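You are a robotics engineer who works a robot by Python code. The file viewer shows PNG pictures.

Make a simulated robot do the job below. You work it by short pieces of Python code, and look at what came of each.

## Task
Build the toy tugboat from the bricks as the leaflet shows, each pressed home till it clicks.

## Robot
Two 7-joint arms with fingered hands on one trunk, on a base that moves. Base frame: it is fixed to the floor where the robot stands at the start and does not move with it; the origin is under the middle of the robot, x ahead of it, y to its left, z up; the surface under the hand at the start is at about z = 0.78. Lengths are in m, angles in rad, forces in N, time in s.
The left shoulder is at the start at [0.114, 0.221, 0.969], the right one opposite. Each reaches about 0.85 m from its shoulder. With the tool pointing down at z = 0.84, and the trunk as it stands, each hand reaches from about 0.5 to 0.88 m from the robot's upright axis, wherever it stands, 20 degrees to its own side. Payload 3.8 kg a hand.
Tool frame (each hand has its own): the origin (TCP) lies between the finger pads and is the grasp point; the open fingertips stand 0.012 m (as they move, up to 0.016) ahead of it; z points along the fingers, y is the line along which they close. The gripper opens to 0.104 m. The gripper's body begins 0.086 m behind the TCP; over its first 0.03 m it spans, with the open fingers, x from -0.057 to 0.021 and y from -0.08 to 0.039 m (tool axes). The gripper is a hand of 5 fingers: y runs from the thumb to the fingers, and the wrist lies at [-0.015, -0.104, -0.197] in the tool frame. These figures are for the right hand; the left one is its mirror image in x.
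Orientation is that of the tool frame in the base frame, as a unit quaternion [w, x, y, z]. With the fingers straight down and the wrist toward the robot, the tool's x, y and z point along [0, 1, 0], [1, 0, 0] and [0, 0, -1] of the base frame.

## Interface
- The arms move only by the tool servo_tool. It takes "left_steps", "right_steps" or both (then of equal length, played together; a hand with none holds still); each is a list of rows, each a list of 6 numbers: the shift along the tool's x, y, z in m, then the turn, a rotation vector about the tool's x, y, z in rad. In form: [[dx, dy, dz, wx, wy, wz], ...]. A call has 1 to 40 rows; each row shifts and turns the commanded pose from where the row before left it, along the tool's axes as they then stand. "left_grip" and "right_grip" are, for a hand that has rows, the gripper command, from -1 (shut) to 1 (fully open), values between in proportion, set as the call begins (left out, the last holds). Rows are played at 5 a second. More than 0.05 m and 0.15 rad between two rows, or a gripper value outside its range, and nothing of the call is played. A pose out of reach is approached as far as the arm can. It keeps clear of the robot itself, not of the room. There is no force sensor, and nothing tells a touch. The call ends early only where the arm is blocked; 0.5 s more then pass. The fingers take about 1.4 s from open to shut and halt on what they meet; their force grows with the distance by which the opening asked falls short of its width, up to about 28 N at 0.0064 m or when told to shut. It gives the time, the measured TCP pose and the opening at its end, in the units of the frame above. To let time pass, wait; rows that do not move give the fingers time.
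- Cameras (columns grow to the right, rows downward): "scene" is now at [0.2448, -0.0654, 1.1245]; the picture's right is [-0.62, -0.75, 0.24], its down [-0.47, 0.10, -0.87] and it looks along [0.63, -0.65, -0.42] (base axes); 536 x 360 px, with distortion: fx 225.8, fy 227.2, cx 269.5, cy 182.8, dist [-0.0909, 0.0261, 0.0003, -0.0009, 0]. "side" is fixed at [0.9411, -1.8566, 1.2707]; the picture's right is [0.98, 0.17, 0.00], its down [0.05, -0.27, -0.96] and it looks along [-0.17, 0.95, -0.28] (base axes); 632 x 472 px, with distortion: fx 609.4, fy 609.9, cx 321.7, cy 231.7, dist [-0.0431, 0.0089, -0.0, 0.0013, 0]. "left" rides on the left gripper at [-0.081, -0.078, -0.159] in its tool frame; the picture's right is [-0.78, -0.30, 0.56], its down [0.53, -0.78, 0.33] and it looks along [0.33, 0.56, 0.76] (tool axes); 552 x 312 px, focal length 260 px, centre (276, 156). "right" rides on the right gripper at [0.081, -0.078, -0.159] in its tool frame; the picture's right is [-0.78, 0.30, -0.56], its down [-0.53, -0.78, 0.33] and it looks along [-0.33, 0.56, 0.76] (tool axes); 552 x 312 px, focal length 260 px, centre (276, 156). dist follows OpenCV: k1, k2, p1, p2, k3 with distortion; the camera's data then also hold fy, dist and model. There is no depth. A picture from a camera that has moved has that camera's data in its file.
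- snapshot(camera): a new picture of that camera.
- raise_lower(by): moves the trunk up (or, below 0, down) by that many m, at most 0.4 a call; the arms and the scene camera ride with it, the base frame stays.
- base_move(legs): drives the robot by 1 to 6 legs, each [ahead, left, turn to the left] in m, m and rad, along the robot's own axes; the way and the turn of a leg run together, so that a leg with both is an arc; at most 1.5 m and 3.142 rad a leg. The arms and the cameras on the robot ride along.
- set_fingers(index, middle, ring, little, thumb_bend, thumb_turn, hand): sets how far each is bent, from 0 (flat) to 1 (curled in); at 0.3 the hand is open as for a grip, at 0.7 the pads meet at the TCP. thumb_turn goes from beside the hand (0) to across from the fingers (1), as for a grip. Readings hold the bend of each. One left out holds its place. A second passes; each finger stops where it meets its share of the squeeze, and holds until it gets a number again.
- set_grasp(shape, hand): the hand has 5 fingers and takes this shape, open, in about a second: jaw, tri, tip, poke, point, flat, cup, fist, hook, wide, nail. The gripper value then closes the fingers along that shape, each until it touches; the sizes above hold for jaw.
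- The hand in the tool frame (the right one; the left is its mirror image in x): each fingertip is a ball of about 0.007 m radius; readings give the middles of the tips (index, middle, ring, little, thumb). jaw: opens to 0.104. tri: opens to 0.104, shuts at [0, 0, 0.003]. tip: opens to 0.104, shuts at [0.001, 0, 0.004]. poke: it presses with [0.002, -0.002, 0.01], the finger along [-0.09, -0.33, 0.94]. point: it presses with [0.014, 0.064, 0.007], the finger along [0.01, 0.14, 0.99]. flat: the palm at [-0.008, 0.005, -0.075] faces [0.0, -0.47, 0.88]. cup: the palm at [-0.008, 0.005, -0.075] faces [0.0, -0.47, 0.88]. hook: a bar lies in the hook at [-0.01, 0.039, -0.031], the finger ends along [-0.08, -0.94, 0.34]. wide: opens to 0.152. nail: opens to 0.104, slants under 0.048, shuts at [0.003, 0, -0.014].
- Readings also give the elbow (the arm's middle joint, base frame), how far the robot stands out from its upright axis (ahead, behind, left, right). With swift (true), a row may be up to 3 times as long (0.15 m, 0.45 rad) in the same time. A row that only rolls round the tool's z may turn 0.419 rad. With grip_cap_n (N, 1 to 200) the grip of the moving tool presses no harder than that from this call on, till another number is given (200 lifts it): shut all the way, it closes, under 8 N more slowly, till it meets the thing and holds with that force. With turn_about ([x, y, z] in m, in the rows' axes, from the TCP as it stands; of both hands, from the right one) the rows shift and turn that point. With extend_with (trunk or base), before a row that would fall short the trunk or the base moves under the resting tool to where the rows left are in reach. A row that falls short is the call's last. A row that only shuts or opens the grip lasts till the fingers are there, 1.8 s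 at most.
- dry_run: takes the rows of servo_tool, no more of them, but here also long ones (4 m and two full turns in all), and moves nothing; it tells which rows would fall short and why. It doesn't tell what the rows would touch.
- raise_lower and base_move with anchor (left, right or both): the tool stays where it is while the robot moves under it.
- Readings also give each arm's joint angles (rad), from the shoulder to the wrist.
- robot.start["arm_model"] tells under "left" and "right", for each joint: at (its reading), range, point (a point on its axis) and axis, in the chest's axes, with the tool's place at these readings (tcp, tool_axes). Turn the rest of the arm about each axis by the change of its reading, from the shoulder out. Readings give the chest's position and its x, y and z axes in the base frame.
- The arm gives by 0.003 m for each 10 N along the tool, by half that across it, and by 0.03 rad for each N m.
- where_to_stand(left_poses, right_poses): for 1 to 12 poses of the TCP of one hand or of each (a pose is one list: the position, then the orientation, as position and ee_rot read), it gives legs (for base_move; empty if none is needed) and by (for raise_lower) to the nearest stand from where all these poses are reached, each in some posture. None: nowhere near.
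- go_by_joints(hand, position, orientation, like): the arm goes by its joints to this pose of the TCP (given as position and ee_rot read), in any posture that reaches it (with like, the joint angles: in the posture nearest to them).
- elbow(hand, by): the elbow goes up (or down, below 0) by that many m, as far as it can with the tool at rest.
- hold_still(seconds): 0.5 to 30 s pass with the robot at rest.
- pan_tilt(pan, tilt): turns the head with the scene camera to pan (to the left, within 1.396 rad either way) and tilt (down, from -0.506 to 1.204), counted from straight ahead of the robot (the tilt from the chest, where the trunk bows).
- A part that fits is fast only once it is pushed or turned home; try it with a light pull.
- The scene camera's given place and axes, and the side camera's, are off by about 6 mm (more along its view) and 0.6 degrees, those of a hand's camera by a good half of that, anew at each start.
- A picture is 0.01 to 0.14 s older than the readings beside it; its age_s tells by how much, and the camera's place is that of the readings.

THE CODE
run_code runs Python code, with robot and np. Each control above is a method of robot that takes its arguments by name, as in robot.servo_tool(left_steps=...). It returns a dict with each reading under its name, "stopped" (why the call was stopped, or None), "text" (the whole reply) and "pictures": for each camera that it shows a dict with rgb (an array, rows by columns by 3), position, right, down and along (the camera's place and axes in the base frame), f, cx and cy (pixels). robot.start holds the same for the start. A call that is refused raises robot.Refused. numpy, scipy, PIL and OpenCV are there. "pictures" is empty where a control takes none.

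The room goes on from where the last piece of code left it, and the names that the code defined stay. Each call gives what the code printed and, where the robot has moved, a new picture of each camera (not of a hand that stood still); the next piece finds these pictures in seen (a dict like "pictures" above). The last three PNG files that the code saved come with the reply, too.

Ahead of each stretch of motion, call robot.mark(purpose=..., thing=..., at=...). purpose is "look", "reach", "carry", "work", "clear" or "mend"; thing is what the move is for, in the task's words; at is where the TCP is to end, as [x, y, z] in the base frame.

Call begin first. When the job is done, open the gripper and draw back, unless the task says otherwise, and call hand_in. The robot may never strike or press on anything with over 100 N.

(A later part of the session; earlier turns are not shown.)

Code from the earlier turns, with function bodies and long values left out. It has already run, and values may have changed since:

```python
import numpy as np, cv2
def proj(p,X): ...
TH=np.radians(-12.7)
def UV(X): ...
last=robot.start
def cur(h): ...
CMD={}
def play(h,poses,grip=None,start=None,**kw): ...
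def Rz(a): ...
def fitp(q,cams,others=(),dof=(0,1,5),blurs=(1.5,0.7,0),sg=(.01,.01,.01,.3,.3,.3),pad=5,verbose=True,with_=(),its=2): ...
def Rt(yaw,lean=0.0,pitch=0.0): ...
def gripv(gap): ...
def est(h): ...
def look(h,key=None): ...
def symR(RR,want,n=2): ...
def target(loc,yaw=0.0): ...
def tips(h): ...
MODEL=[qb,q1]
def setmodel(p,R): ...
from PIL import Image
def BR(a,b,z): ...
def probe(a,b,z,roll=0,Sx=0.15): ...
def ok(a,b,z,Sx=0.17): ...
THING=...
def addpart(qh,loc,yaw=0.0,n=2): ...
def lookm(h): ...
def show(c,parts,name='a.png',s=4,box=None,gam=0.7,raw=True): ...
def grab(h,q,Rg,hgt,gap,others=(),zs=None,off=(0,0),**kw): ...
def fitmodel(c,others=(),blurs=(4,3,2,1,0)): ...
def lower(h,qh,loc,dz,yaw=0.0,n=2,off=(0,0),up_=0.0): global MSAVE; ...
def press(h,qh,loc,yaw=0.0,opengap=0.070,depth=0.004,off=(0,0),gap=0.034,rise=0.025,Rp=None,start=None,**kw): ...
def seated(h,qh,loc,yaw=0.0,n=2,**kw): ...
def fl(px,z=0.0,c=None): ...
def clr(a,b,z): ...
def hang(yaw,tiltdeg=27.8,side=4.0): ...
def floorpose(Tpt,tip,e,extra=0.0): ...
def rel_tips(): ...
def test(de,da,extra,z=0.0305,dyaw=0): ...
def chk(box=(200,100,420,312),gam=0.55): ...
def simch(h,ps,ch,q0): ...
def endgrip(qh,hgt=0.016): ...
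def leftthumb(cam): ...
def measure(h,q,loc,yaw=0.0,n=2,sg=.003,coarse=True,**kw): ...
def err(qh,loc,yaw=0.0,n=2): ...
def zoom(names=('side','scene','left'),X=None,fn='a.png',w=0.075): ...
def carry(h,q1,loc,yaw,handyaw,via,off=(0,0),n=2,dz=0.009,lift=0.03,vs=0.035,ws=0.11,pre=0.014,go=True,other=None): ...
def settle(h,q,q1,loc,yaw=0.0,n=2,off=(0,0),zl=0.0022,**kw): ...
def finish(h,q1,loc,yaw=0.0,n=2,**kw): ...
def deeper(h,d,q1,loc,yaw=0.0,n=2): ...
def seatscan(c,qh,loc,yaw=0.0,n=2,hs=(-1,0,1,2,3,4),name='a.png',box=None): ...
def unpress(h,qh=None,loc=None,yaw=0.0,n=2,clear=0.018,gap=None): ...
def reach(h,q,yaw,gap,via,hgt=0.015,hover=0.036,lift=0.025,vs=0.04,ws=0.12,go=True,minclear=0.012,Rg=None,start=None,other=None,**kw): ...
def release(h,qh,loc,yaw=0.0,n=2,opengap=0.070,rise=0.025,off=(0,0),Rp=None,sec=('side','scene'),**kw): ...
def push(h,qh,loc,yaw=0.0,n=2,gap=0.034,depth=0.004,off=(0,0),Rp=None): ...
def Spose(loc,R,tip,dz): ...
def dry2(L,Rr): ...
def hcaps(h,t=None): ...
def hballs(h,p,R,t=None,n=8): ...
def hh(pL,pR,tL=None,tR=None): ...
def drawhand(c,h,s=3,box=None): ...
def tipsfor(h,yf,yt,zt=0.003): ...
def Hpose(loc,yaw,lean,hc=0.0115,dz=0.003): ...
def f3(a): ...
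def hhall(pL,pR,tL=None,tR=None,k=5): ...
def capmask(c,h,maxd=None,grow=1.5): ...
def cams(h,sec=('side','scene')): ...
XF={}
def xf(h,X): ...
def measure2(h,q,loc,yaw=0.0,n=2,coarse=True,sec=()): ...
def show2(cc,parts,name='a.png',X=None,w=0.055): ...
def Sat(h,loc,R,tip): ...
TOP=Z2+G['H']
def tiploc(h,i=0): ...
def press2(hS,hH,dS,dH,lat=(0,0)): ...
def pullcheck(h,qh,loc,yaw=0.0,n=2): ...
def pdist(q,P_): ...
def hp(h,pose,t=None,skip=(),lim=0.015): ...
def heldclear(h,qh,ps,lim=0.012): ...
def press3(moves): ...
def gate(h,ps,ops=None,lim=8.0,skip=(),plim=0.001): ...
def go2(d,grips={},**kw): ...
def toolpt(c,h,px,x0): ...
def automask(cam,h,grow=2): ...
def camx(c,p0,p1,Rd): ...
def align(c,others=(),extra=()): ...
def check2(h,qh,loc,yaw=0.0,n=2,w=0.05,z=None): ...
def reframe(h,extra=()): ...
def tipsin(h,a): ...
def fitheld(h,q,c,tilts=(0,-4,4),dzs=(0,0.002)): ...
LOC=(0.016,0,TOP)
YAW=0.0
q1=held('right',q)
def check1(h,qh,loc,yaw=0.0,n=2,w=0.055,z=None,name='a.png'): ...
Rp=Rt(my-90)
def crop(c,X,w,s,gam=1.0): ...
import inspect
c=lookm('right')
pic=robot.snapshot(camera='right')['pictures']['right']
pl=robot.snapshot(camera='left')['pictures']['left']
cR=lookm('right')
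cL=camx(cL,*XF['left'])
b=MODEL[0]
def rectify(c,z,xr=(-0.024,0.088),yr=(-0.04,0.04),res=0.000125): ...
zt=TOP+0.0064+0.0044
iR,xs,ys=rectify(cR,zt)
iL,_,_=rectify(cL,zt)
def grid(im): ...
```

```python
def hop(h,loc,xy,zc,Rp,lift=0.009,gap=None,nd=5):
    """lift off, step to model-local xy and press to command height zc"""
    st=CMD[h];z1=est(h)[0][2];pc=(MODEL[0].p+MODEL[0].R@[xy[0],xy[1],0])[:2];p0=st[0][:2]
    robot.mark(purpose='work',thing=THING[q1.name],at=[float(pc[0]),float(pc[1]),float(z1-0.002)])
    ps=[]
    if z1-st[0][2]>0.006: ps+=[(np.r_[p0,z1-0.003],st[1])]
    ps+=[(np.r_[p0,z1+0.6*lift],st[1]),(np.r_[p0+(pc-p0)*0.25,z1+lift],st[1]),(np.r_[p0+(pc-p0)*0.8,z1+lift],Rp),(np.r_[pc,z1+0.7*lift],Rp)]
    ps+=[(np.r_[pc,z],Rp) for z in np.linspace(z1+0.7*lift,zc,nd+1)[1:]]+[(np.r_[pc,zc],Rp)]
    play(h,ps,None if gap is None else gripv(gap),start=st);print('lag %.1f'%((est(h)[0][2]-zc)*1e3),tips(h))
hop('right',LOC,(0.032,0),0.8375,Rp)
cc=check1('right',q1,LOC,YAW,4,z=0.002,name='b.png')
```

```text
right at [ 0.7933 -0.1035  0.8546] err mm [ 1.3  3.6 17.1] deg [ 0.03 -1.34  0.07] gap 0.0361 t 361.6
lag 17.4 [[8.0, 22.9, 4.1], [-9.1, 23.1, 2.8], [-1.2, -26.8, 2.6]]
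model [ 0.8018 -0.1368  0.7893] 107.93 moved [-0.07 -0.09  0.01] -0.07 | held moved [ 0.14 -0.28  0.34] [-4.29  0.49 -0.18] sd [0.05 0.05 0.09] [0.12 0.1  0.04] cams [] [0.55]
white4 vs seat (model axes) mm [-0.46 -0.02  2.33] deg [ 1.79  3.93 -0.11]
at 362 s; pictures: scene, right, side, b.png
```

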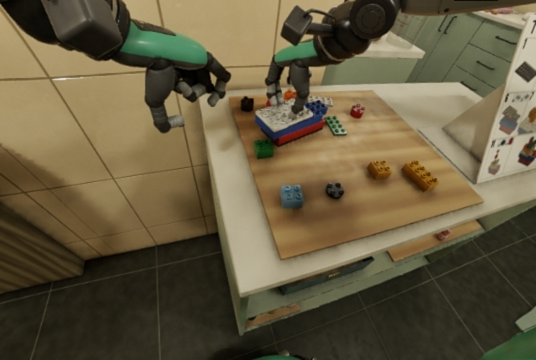

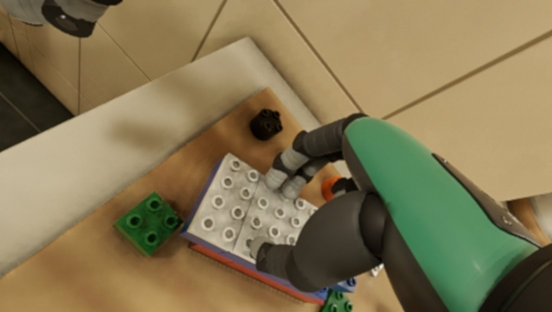

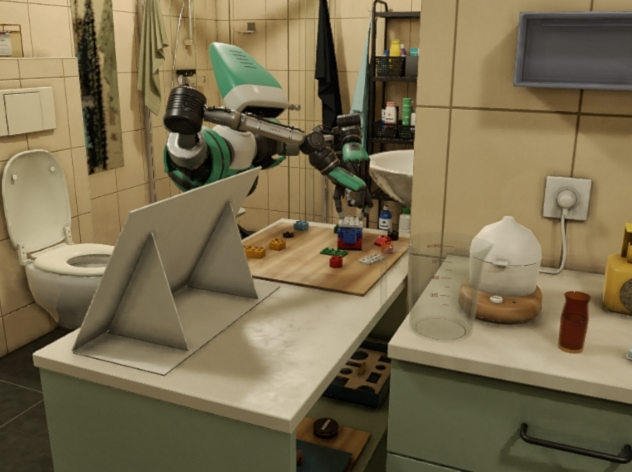

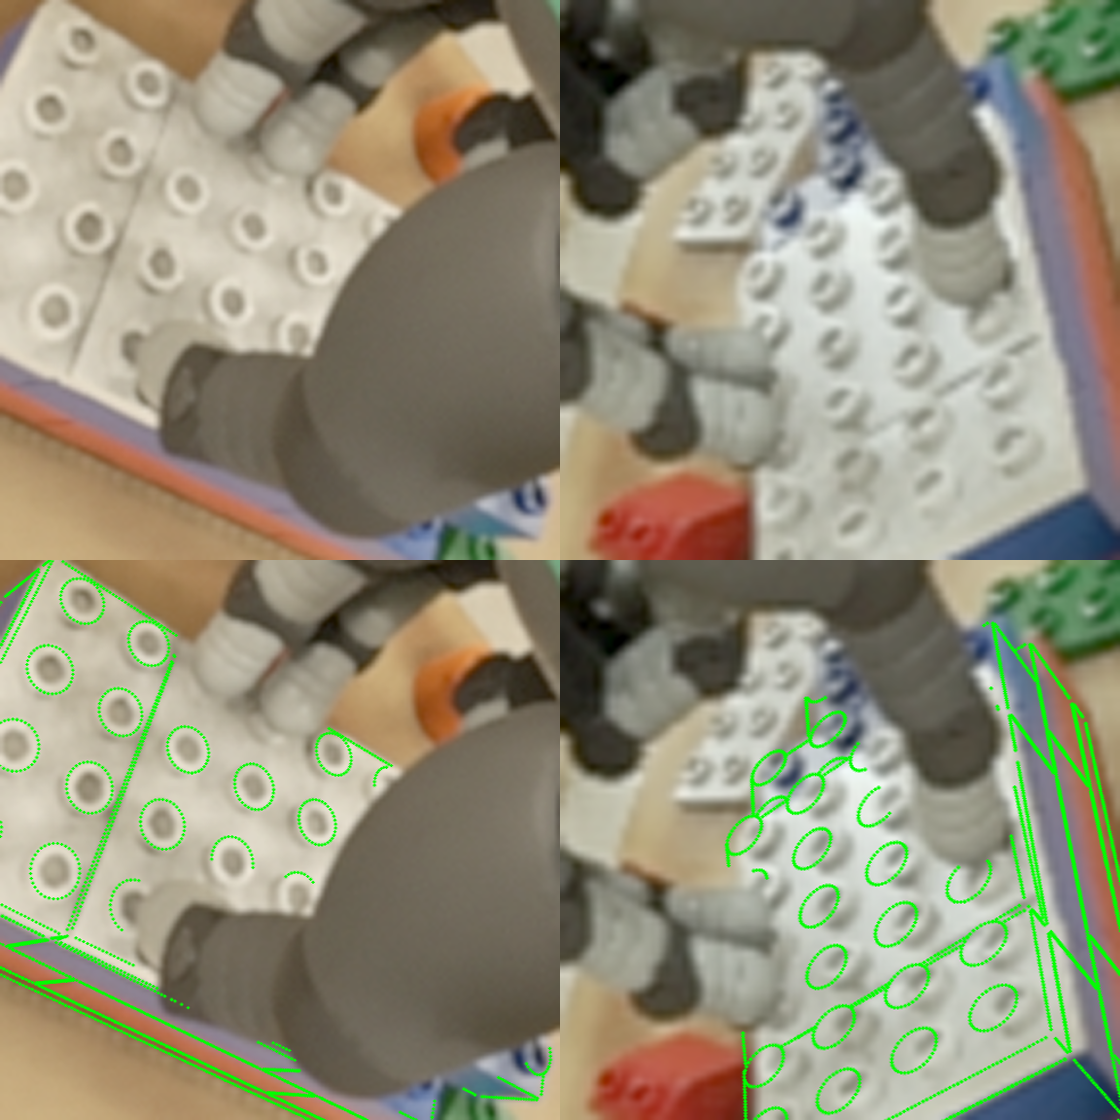

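```python
hop('right',LOC,(0.0,0),0.8375,Rp,lift=0.011)
cc=check1('right',q1,LOC,YAW,4,z=0.001,name='b.png')
```

```text
right at [ 0.8015 -0.1341  0.8529] err mm [-0.3  2.7 15.4] deg [-0.2  -0.81  0.07] gap 0.0355 t 364.4
lag 14.6 [[8.8, 21.7, 3.0], [-9.2, 21.4, 1.9], [-0.8, -26.0, 2.8]]
model [ 0.8067 -0.1375  0.7887] 105.74 moved [ 0.32 -0.1  -1.24] -0.27 | held moved [ 0.18 -0.    0.29] [-1.95  1.   -0.26] sd [0.04 0.03 0.06] [0.05 0.06 0.03] cams [] [0.68]
white4 vs seat (model axes) mm [0.04 0.27 2.53] deg [1.49 1.61 0.01]
at 364 s; pictures: scene, right, side, b.png
```

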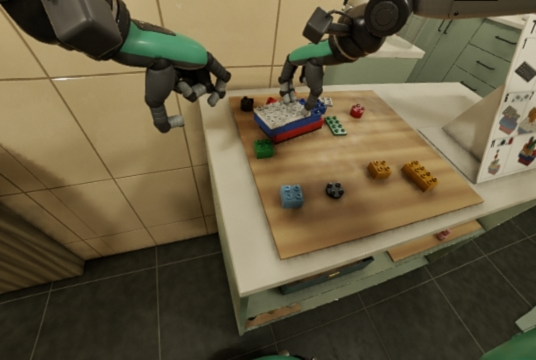

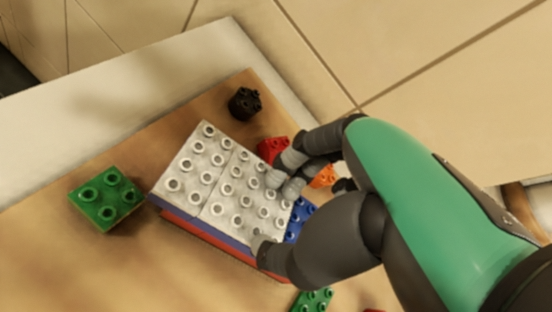

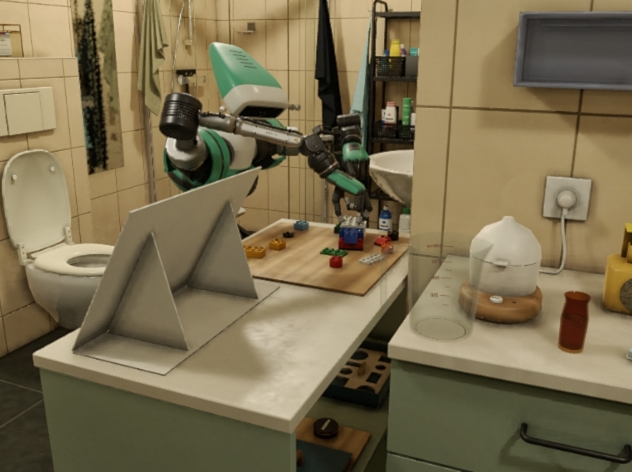

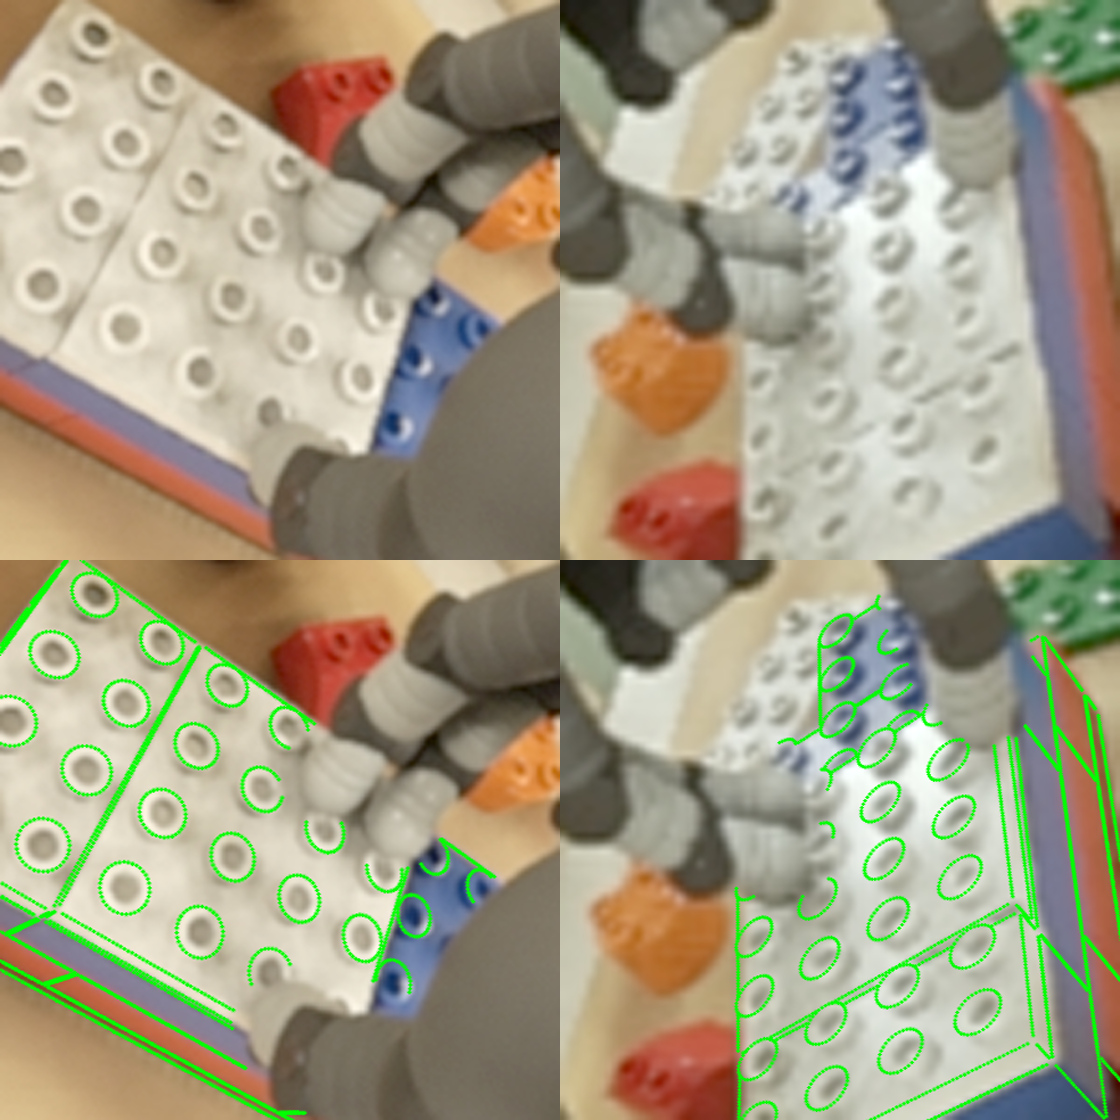

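```python
XF['right'] if 'right' in XF else None
p,R=est('right')
for i in (0,1,4): print(i,np.round(MODEL[0].R.T@(p+R@np.array(last['right_fingertips'][i])-MODEL[0].p)*1e3,1))
print((TOP+0.0064)*1e3)
b=MODEL[0];cR=lookm('right');cL=camx(lookm('left'),*XF['left'])
iR,xs,ys=rectify(cR,zt);iL,_,_=rectify(cL,zt)
Image.fromarray(np.hstack([grid(iR),grid(iL)])).save('a.png')
zoom(X=MODEL[0].p+MODEL[0].R@[0.016,0,0.045],fn='b.png',names=('side','scene','left'),w=0.06)
```

```text
0 [ 13.6 -16.1  60.6]
1 [ -4.4 -16.4  61.9]
4 [ 2.4 31.3 60.4]
51.199999999999996
at 364 s; pictures: a.png, b.png
```

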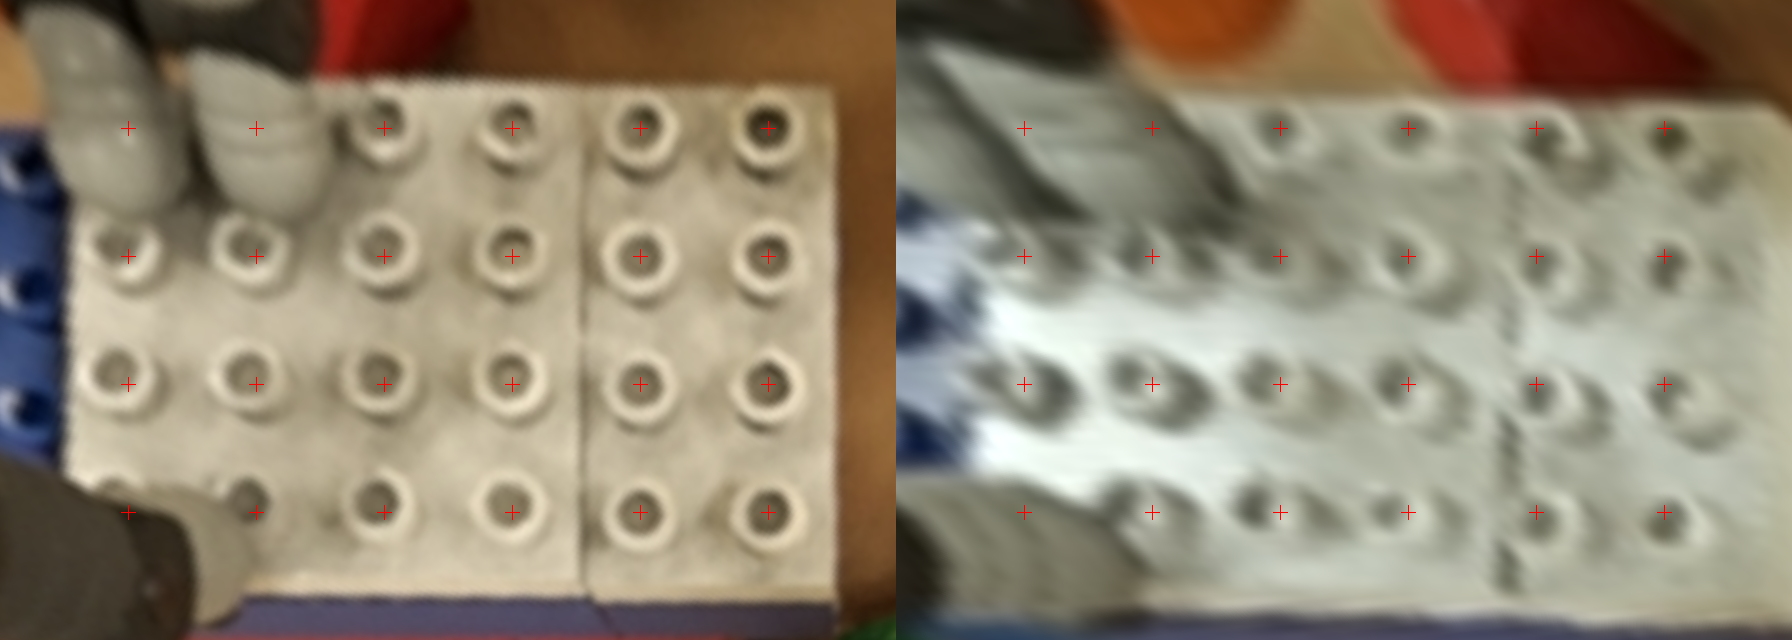

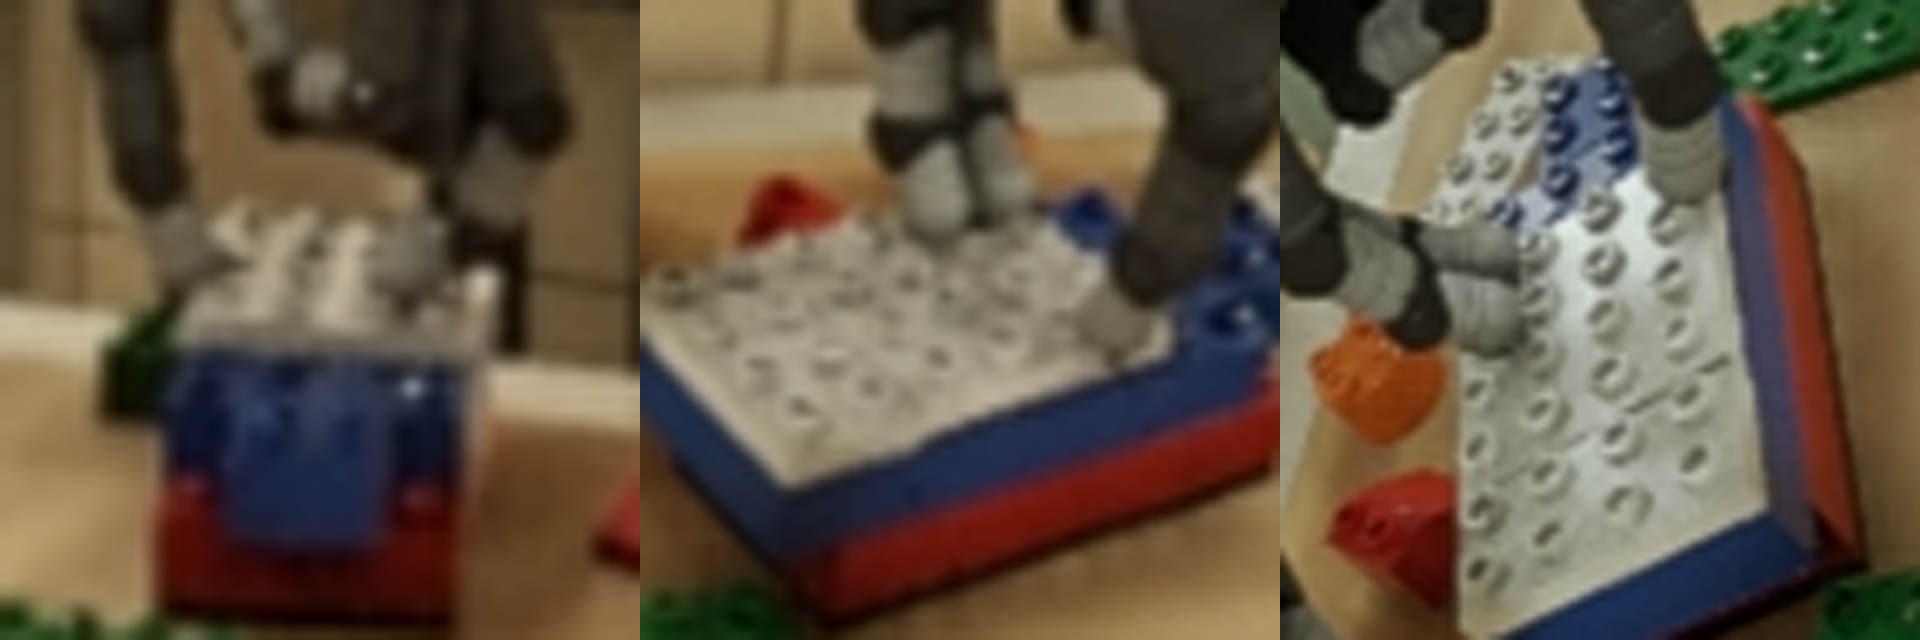

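```python
press3({'right':[(0,-0.4,-2.5),(0,-0.8,-5),(0,-1,-6.5),(0,-1,-6.5)]})
cc=check1('right',q1,LOC,YAW,4,z=0.001,name='b.png')
```

```text
right [ 0.8003 -0.1339  0.8521] lag [ 3.2  1.7 21.1] deg [-0.24 -1.06  0.03] [[9.7, 22.5, 3.8], [-8.8, 23.0, 4.2], [-1.0, -25.0, 2.4]]
t 365.7
model [ 0.808  -0.1361  0.7892] 105.51 moved [-0.11 -0.02 -0.31] -0.18 | held moved [-0.23  0.03  0.6 ] [-0.5   2.17 -0.13] sd [0.03 0.02 0.05] [0.04 0.05 0.03] cams [] [0.62]
white4 vs seat (model axes) mm [0.08 0.27 1.91] deg [ 2.23 -0.1   0.05]
at 366 s; pictures: scene, side, b.png
```

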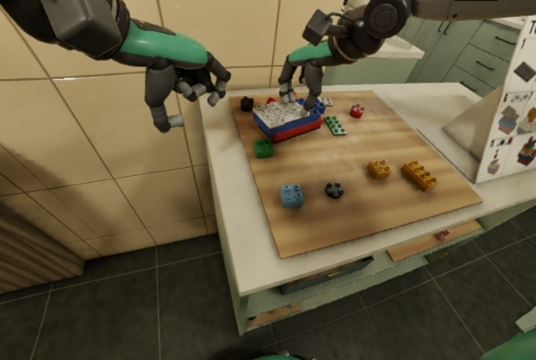

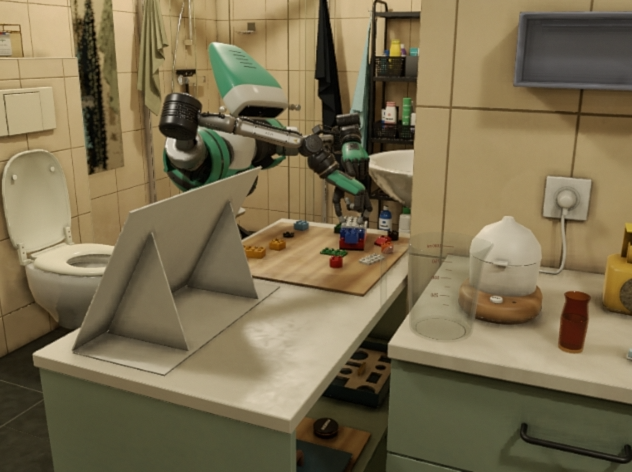

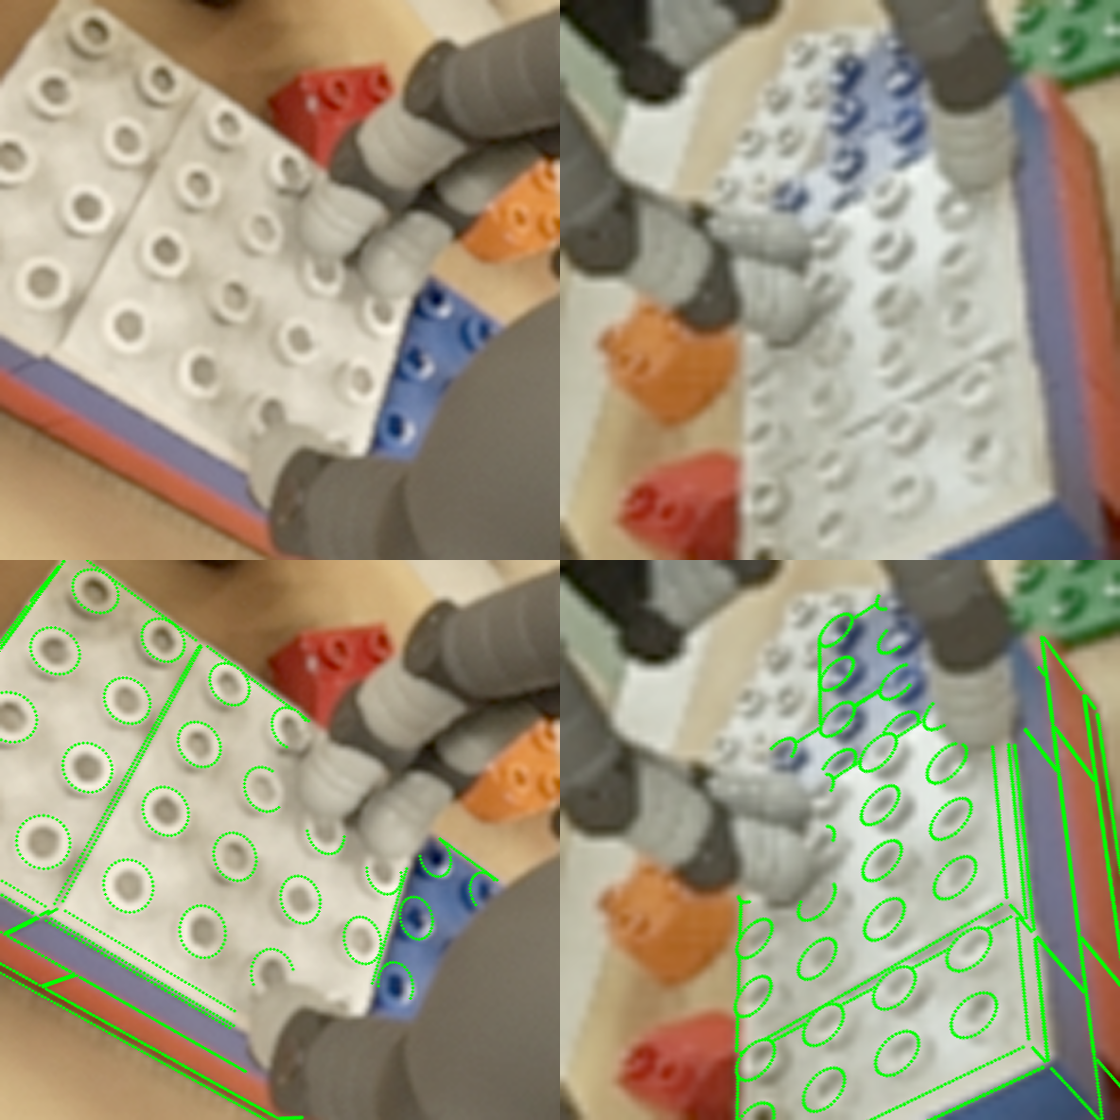

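```python
def hop(h,xy,zc,Rp,lift=0.013,gap=None,nd=5,thing=None):
    st=CMD[h];z1=est(h)[0][2];pc=(MODEL[0].p+MODEL[0].R@[xy[0],xy[1],0])[:2];p0=st[0][:2]
    robot.mark(purpose='work',thing=thing or THING[q1.name],at=[float(pc[0]),float(pc[1]),float(z1)])
    ps=[]
    if z1-st[0][2]>0.006: ps+=[(np.r_[p0,z1-0.006],st[1])]
    ps+=[(np.r_[p0,z1+0.4*lift],st[1]),(np.r_[p0,z1+lift],st[1]),(np.r_[p0+(pc-p0)*0.25,z1+lift+0.002],st[1]),(np.r_[p0+(pc-p0)*0.75,z1+lift+0.002],Rp),(np.r_[pc,z1+lift],Rp)]
    if zc is not None: ps+=[(np.r_[pc,z],Rp) for z in np.linspace(z1+lift,zc,nd+1)[1:]]+[(np.r_[pc,zc],Rp)]
    play(h,ps,None if gap is None else gripv(gap),start=st)
    if zc is not None: print('lag %.1f'%((est(h)[0][2]-zc)*1e3),tips(h))
Rp=Rt(np.degrees(MODEL[0].yaw-TH)-90)
hop('right',(0.016,0.0468),None,Rp,lift=0.016)
cc=check1('right',q1,LOC,YAW,4,z=0.0015,name='b.png')
def tl(h='right'):
    p,R=est(h)
    for i in (0,1,4): print(i,np.round(MODEL[0].R.T@(p+R@np.array(last[h+'_fingertips'][i])-MODEL[0].p)*1e3,1))
tl()
```

```text
right at [ 0.7591 -0.1305  0.8721] err mm [0.4 2.7 4.1] deg [-0.12 -0.2   0.02] gap 0.0348 t 367.7
model [ 0.8187 -0.135   0.7902] 108.42 moved [ 3.9   0.02 -2.63] 0.23 | held moved [-0.86  0.53  1.08] [2.36 1.13 1.2 ] sd [0.12 0.08 0.17] [0.13 0.09 0.08] cams [] [0.7]
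white4 vs seat (model axes) mm [2.13 4.32 5.21] deg [ 0.34 -2.6   0.96]
0 [28.9 30.4 75.4]
1 [11.8 31.8 76.3]
4 [22.8 80.  77.4]
at 368 s; pictures: scene, right, left, side, b.png
```

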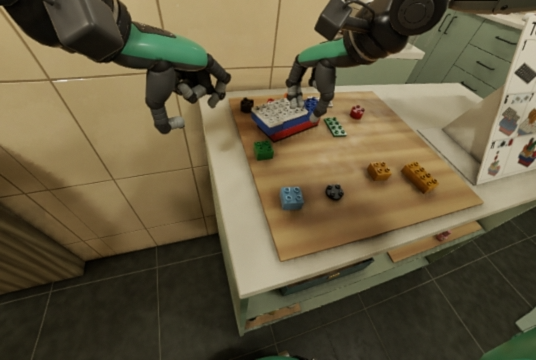

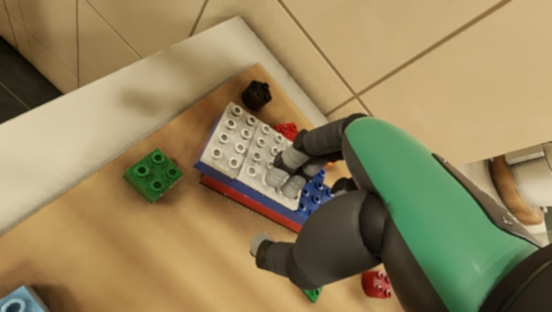

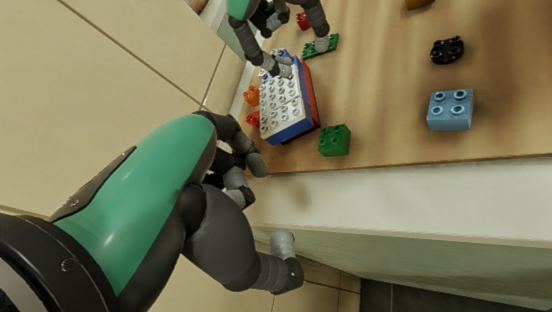

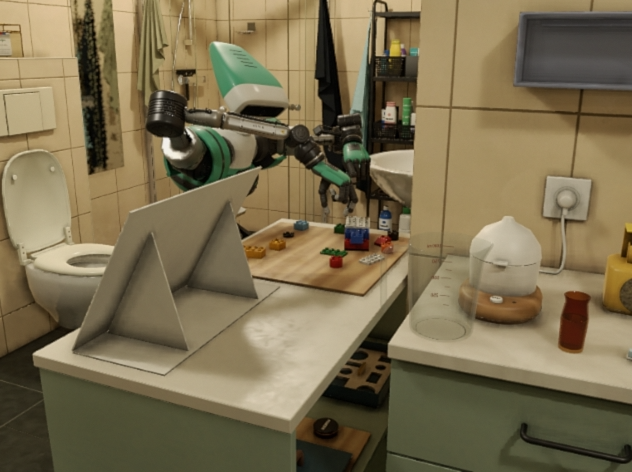

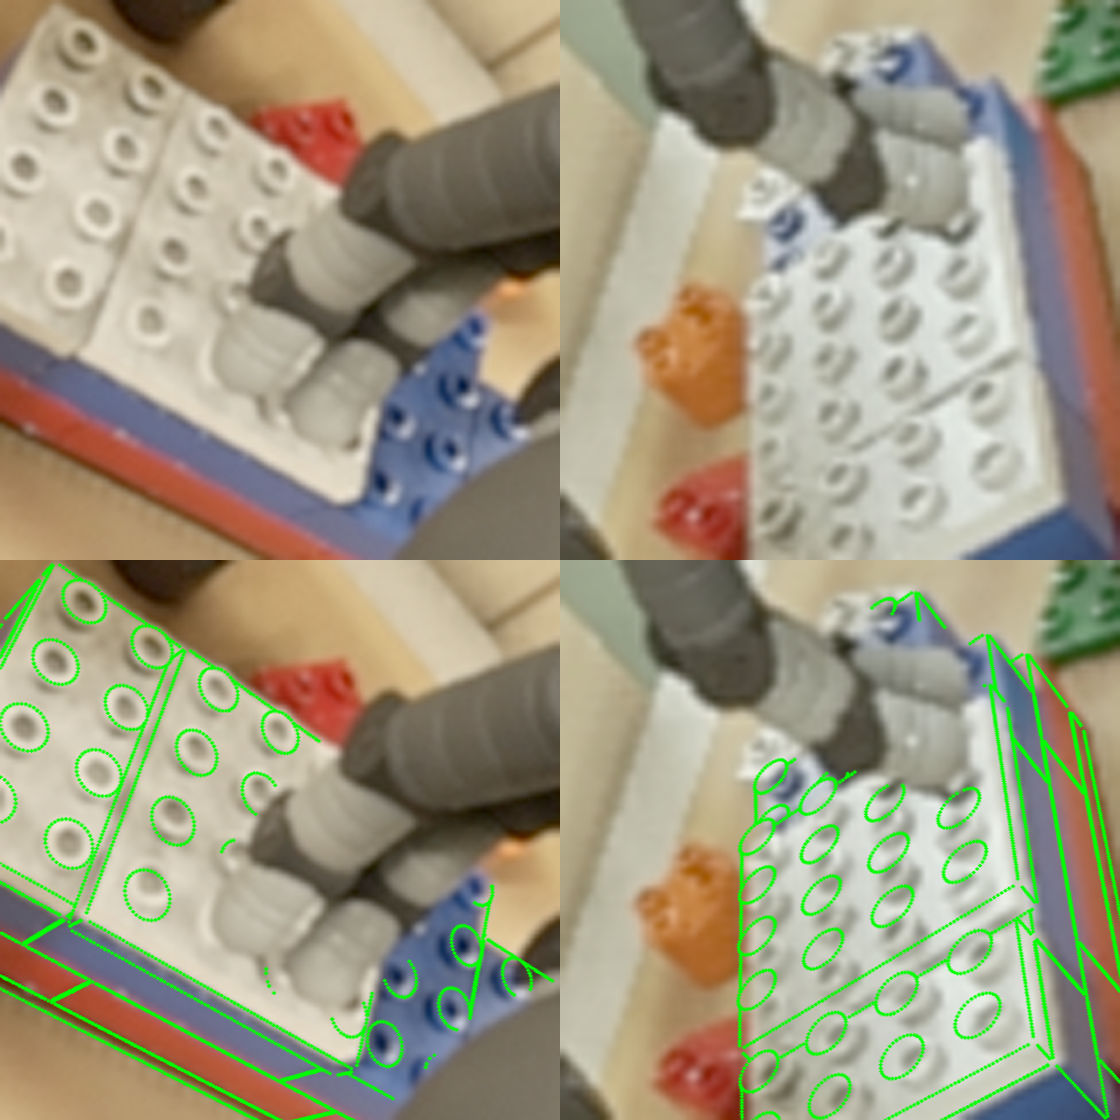

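```python
def refit(h,qh=None,loc=None,yaw=0.0,n=2,z=0.001):
    c=lookm(h);grp=MODEL[1:]
    setmodel(np.r_[MODEL[0].p[:2],0.7885 if h=='right' else 0.786],Rz(MODEL[0].yaw))
    if qh is not None:
        tp,TR=target(loc,yaw);qh.p=tp+[0,0,z];qh.R=symR(TR,qh.R,n);grp=grp+[qh]
    fitp(MODEL[0],c,with_=grp,dof=(0,1,5),blurs=(4,3,2,1.2,0.5),its=4)
    return c
refit('right',q1,LOC,YAW,4)
cc=check1('right',q1,LOC,YAW,4,z=0.0015,name='b.png');tl()
```

```text
base uv [ 0.82   -0.135   0.7885] yaw 108.39 | moved mm [ 1.31 -0.05  0.  ] deg [ 0.    0.   -0.03] | sd [0.02 0.02 0.02] cost [0.62]
model [ 0.8199 -0.135   0.7884] 108.3 moved [-0.29  0.01  0.28] -0.05 | held moved [-0.79  0.09  1.04] [-0.48  2.27  0.08] sd [0.06 0.04 0.07] [0.07 0.06 0.04] cams [] [0.53]
white4 vs seat (model axes) mm [0.24 0.6  2.26] deg [ 2.3  -0.26  0.13]
0 [29.3 31.5 77.2]
1 [12.1 32.9 78.2]
4 [23.1 81.1 79.2]
at 368 s; pictures: b.png
```

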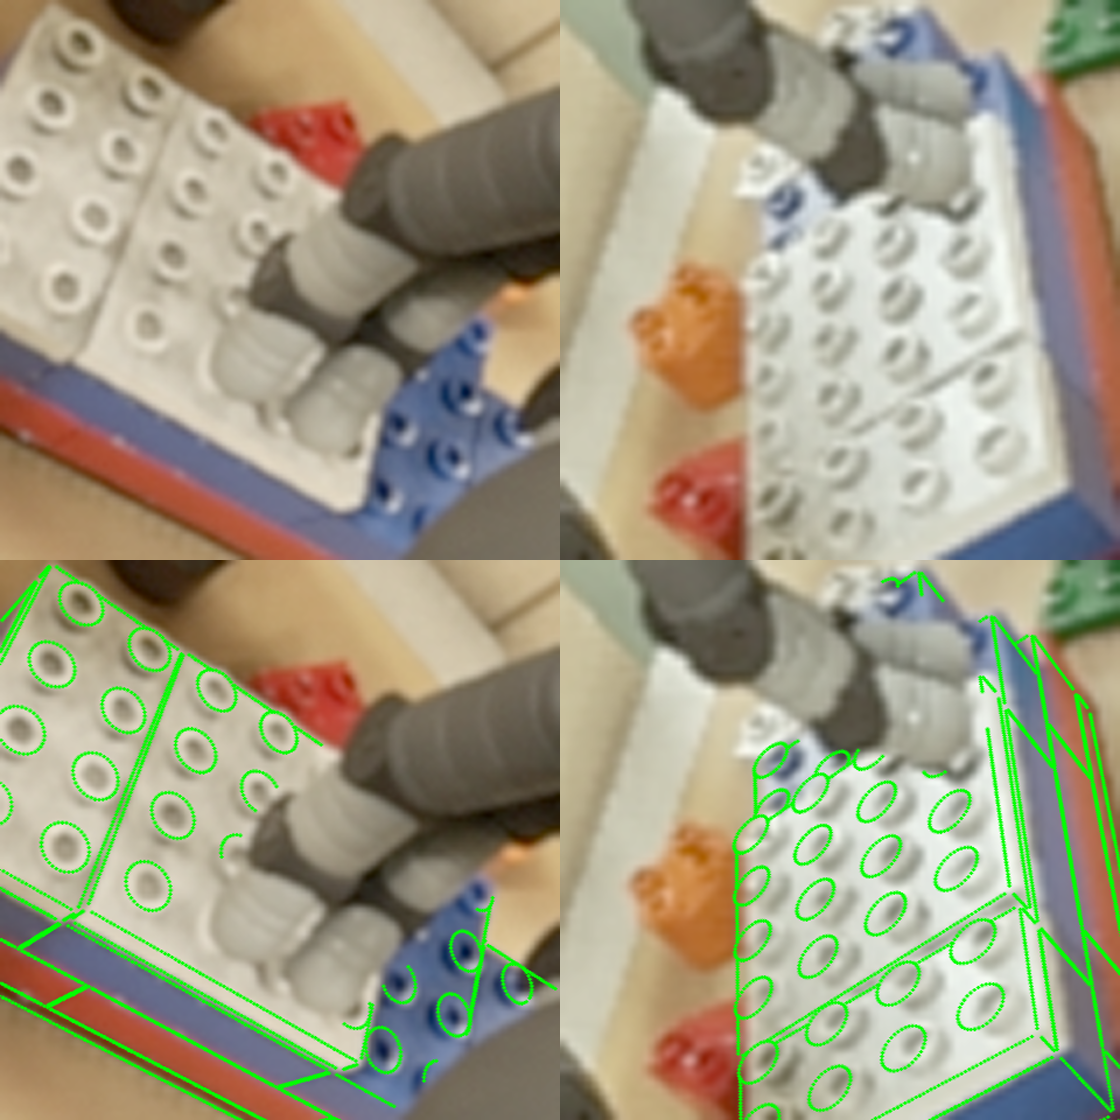

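```python
st=CMD['right'];pc=st[0]+MODEL[0].R@[-0.0047,-0.0095,0];Rp=Rt(18.3)
robot.mark(purpose='work',thing='white 4x4 plate',at=[float(pc[0]),float(pc[1]),0.855])
zs=[0.868,0.863,0.857,0.850,0.843,0.837,0.8335,0.8335]
play('right',[(np.r_[pc[:2],z],Rp) for z in zs],start=st);tl();print('lag',(est('right')[0][2]-0.8335)*1e3)
refit('right',q1,LOC,YAW,4)
cc=check1('right',q1,LOC,YAW,4,z=0.0005,name='b.png');tl()
```

```text
right at [ 0.7735 -0.1309  0.8541] err mm [ 4.3  3.8 20.6] deg [ 0.59 -2.44  0.08] gap 0.0329 t 369.8
0 [25.5 22.7 62.1]
1 [ 9.1 21.3 62.8]
4 [17.2 68.  61.2]
lag 19.651994955697138
base uv [ 0.8205 -0.135   0.7885] yaw 108.25 | moved mm [0.59 0.03 0.  ] deg [ 0.    0.   -0.05] | sd [0.02 0.02 0.03] cost [0.64]
model [ 0.8203 -0.135   0.7888] 108.26 moved [ 0.38  0.01 -0.56] -0.05 | held moved [-0.08 -0.01  0.07] [-0.82 -1.02 -0.11] sd [0.06 0.03 0.06] [0.06 0.06 0.04] cams [] [0.61]
white4 vs seat (model axes) mm [0.06 0.42 1.13] deg [-0.71  1.1  -0.06]
0 [25.6 23.2 61.7]
1 [ 9.2 21.8 62.4]
4 [17.2 68.5 60.8]
at 370 s; pictures: scene, right, side, b.png
```

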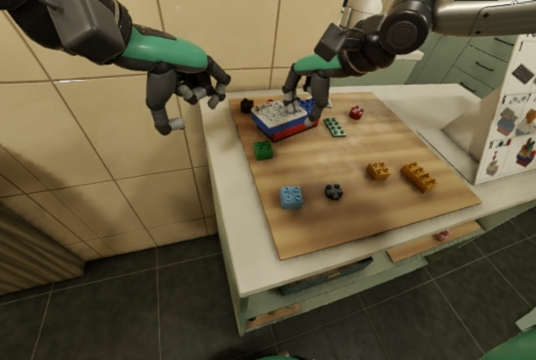

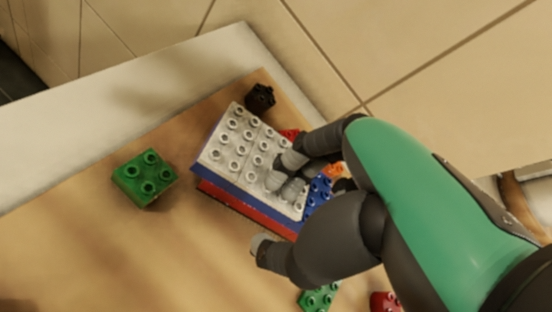

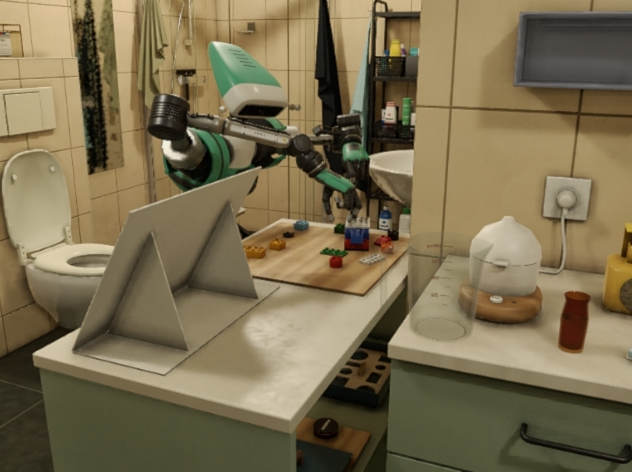

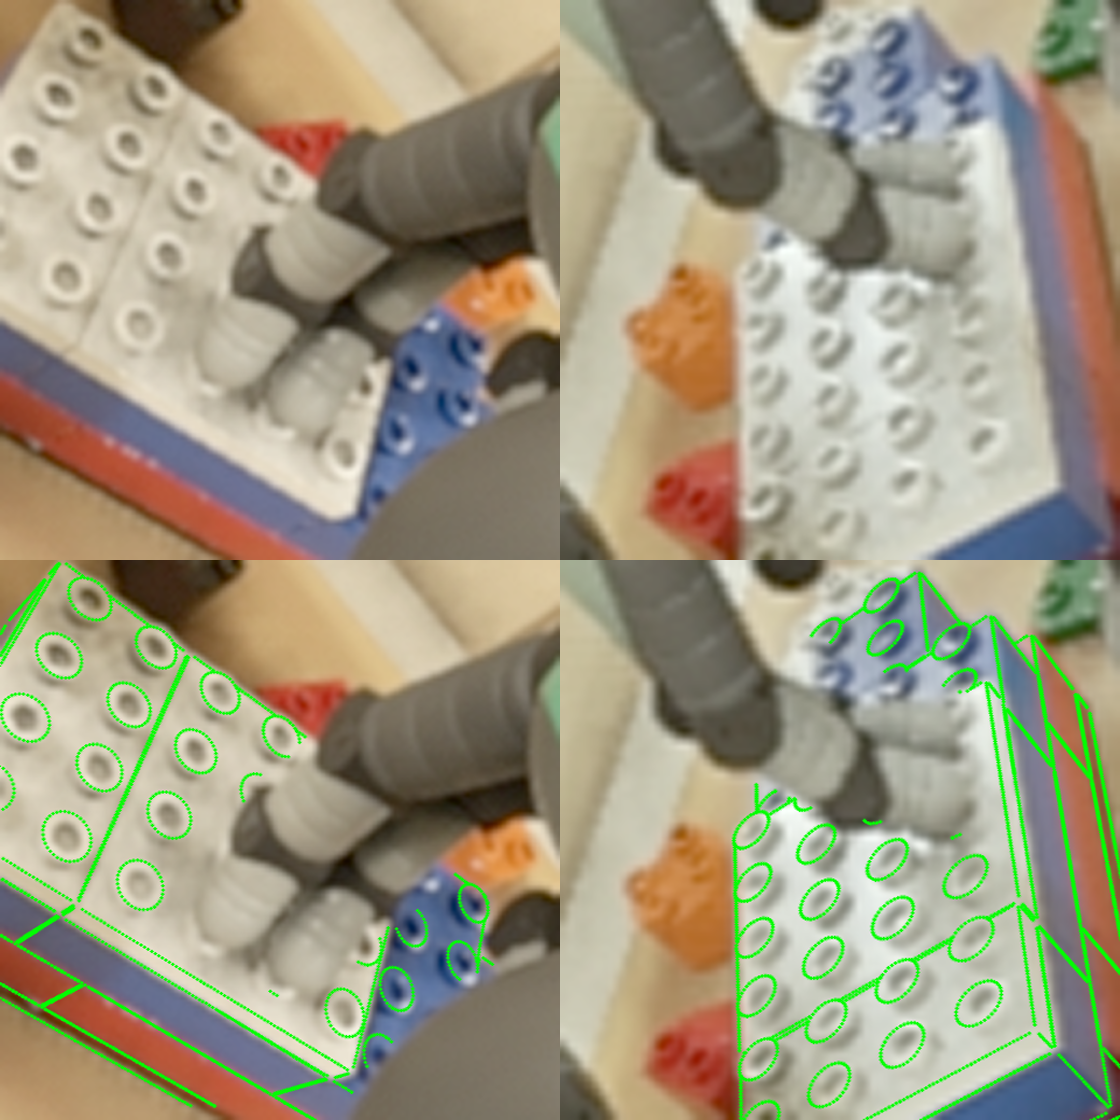

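```python
b=MODEL[0];cR=lookm('right');cL=camx(lookm('left'),*XF['left'])
iR,xs,ys=rectify(cR,zt,xr=(-0.032,0.088));iL,_,_=rectify(cL,zt,xr=(-0.032,0.088))
Image.fromarray(np.hstack([grid(iR),grid(iL)])).save('a.png')
zoom(X=MODEL[0].p+MODEL[0].R@[0.016,0,0.045],fn='b.png',names=('side','scene','left'),w=0.06)
seatscan(cR,q1,LOC,YAW,4,name='c.png')
```

```text
seat scan [(-1, 0.672), (0, 0.619), (1, 0.642), (2, 0.701), (3, 0.731), (4, 0.748)]
at 370 s; pictures: a.png, b.png, c.png
```

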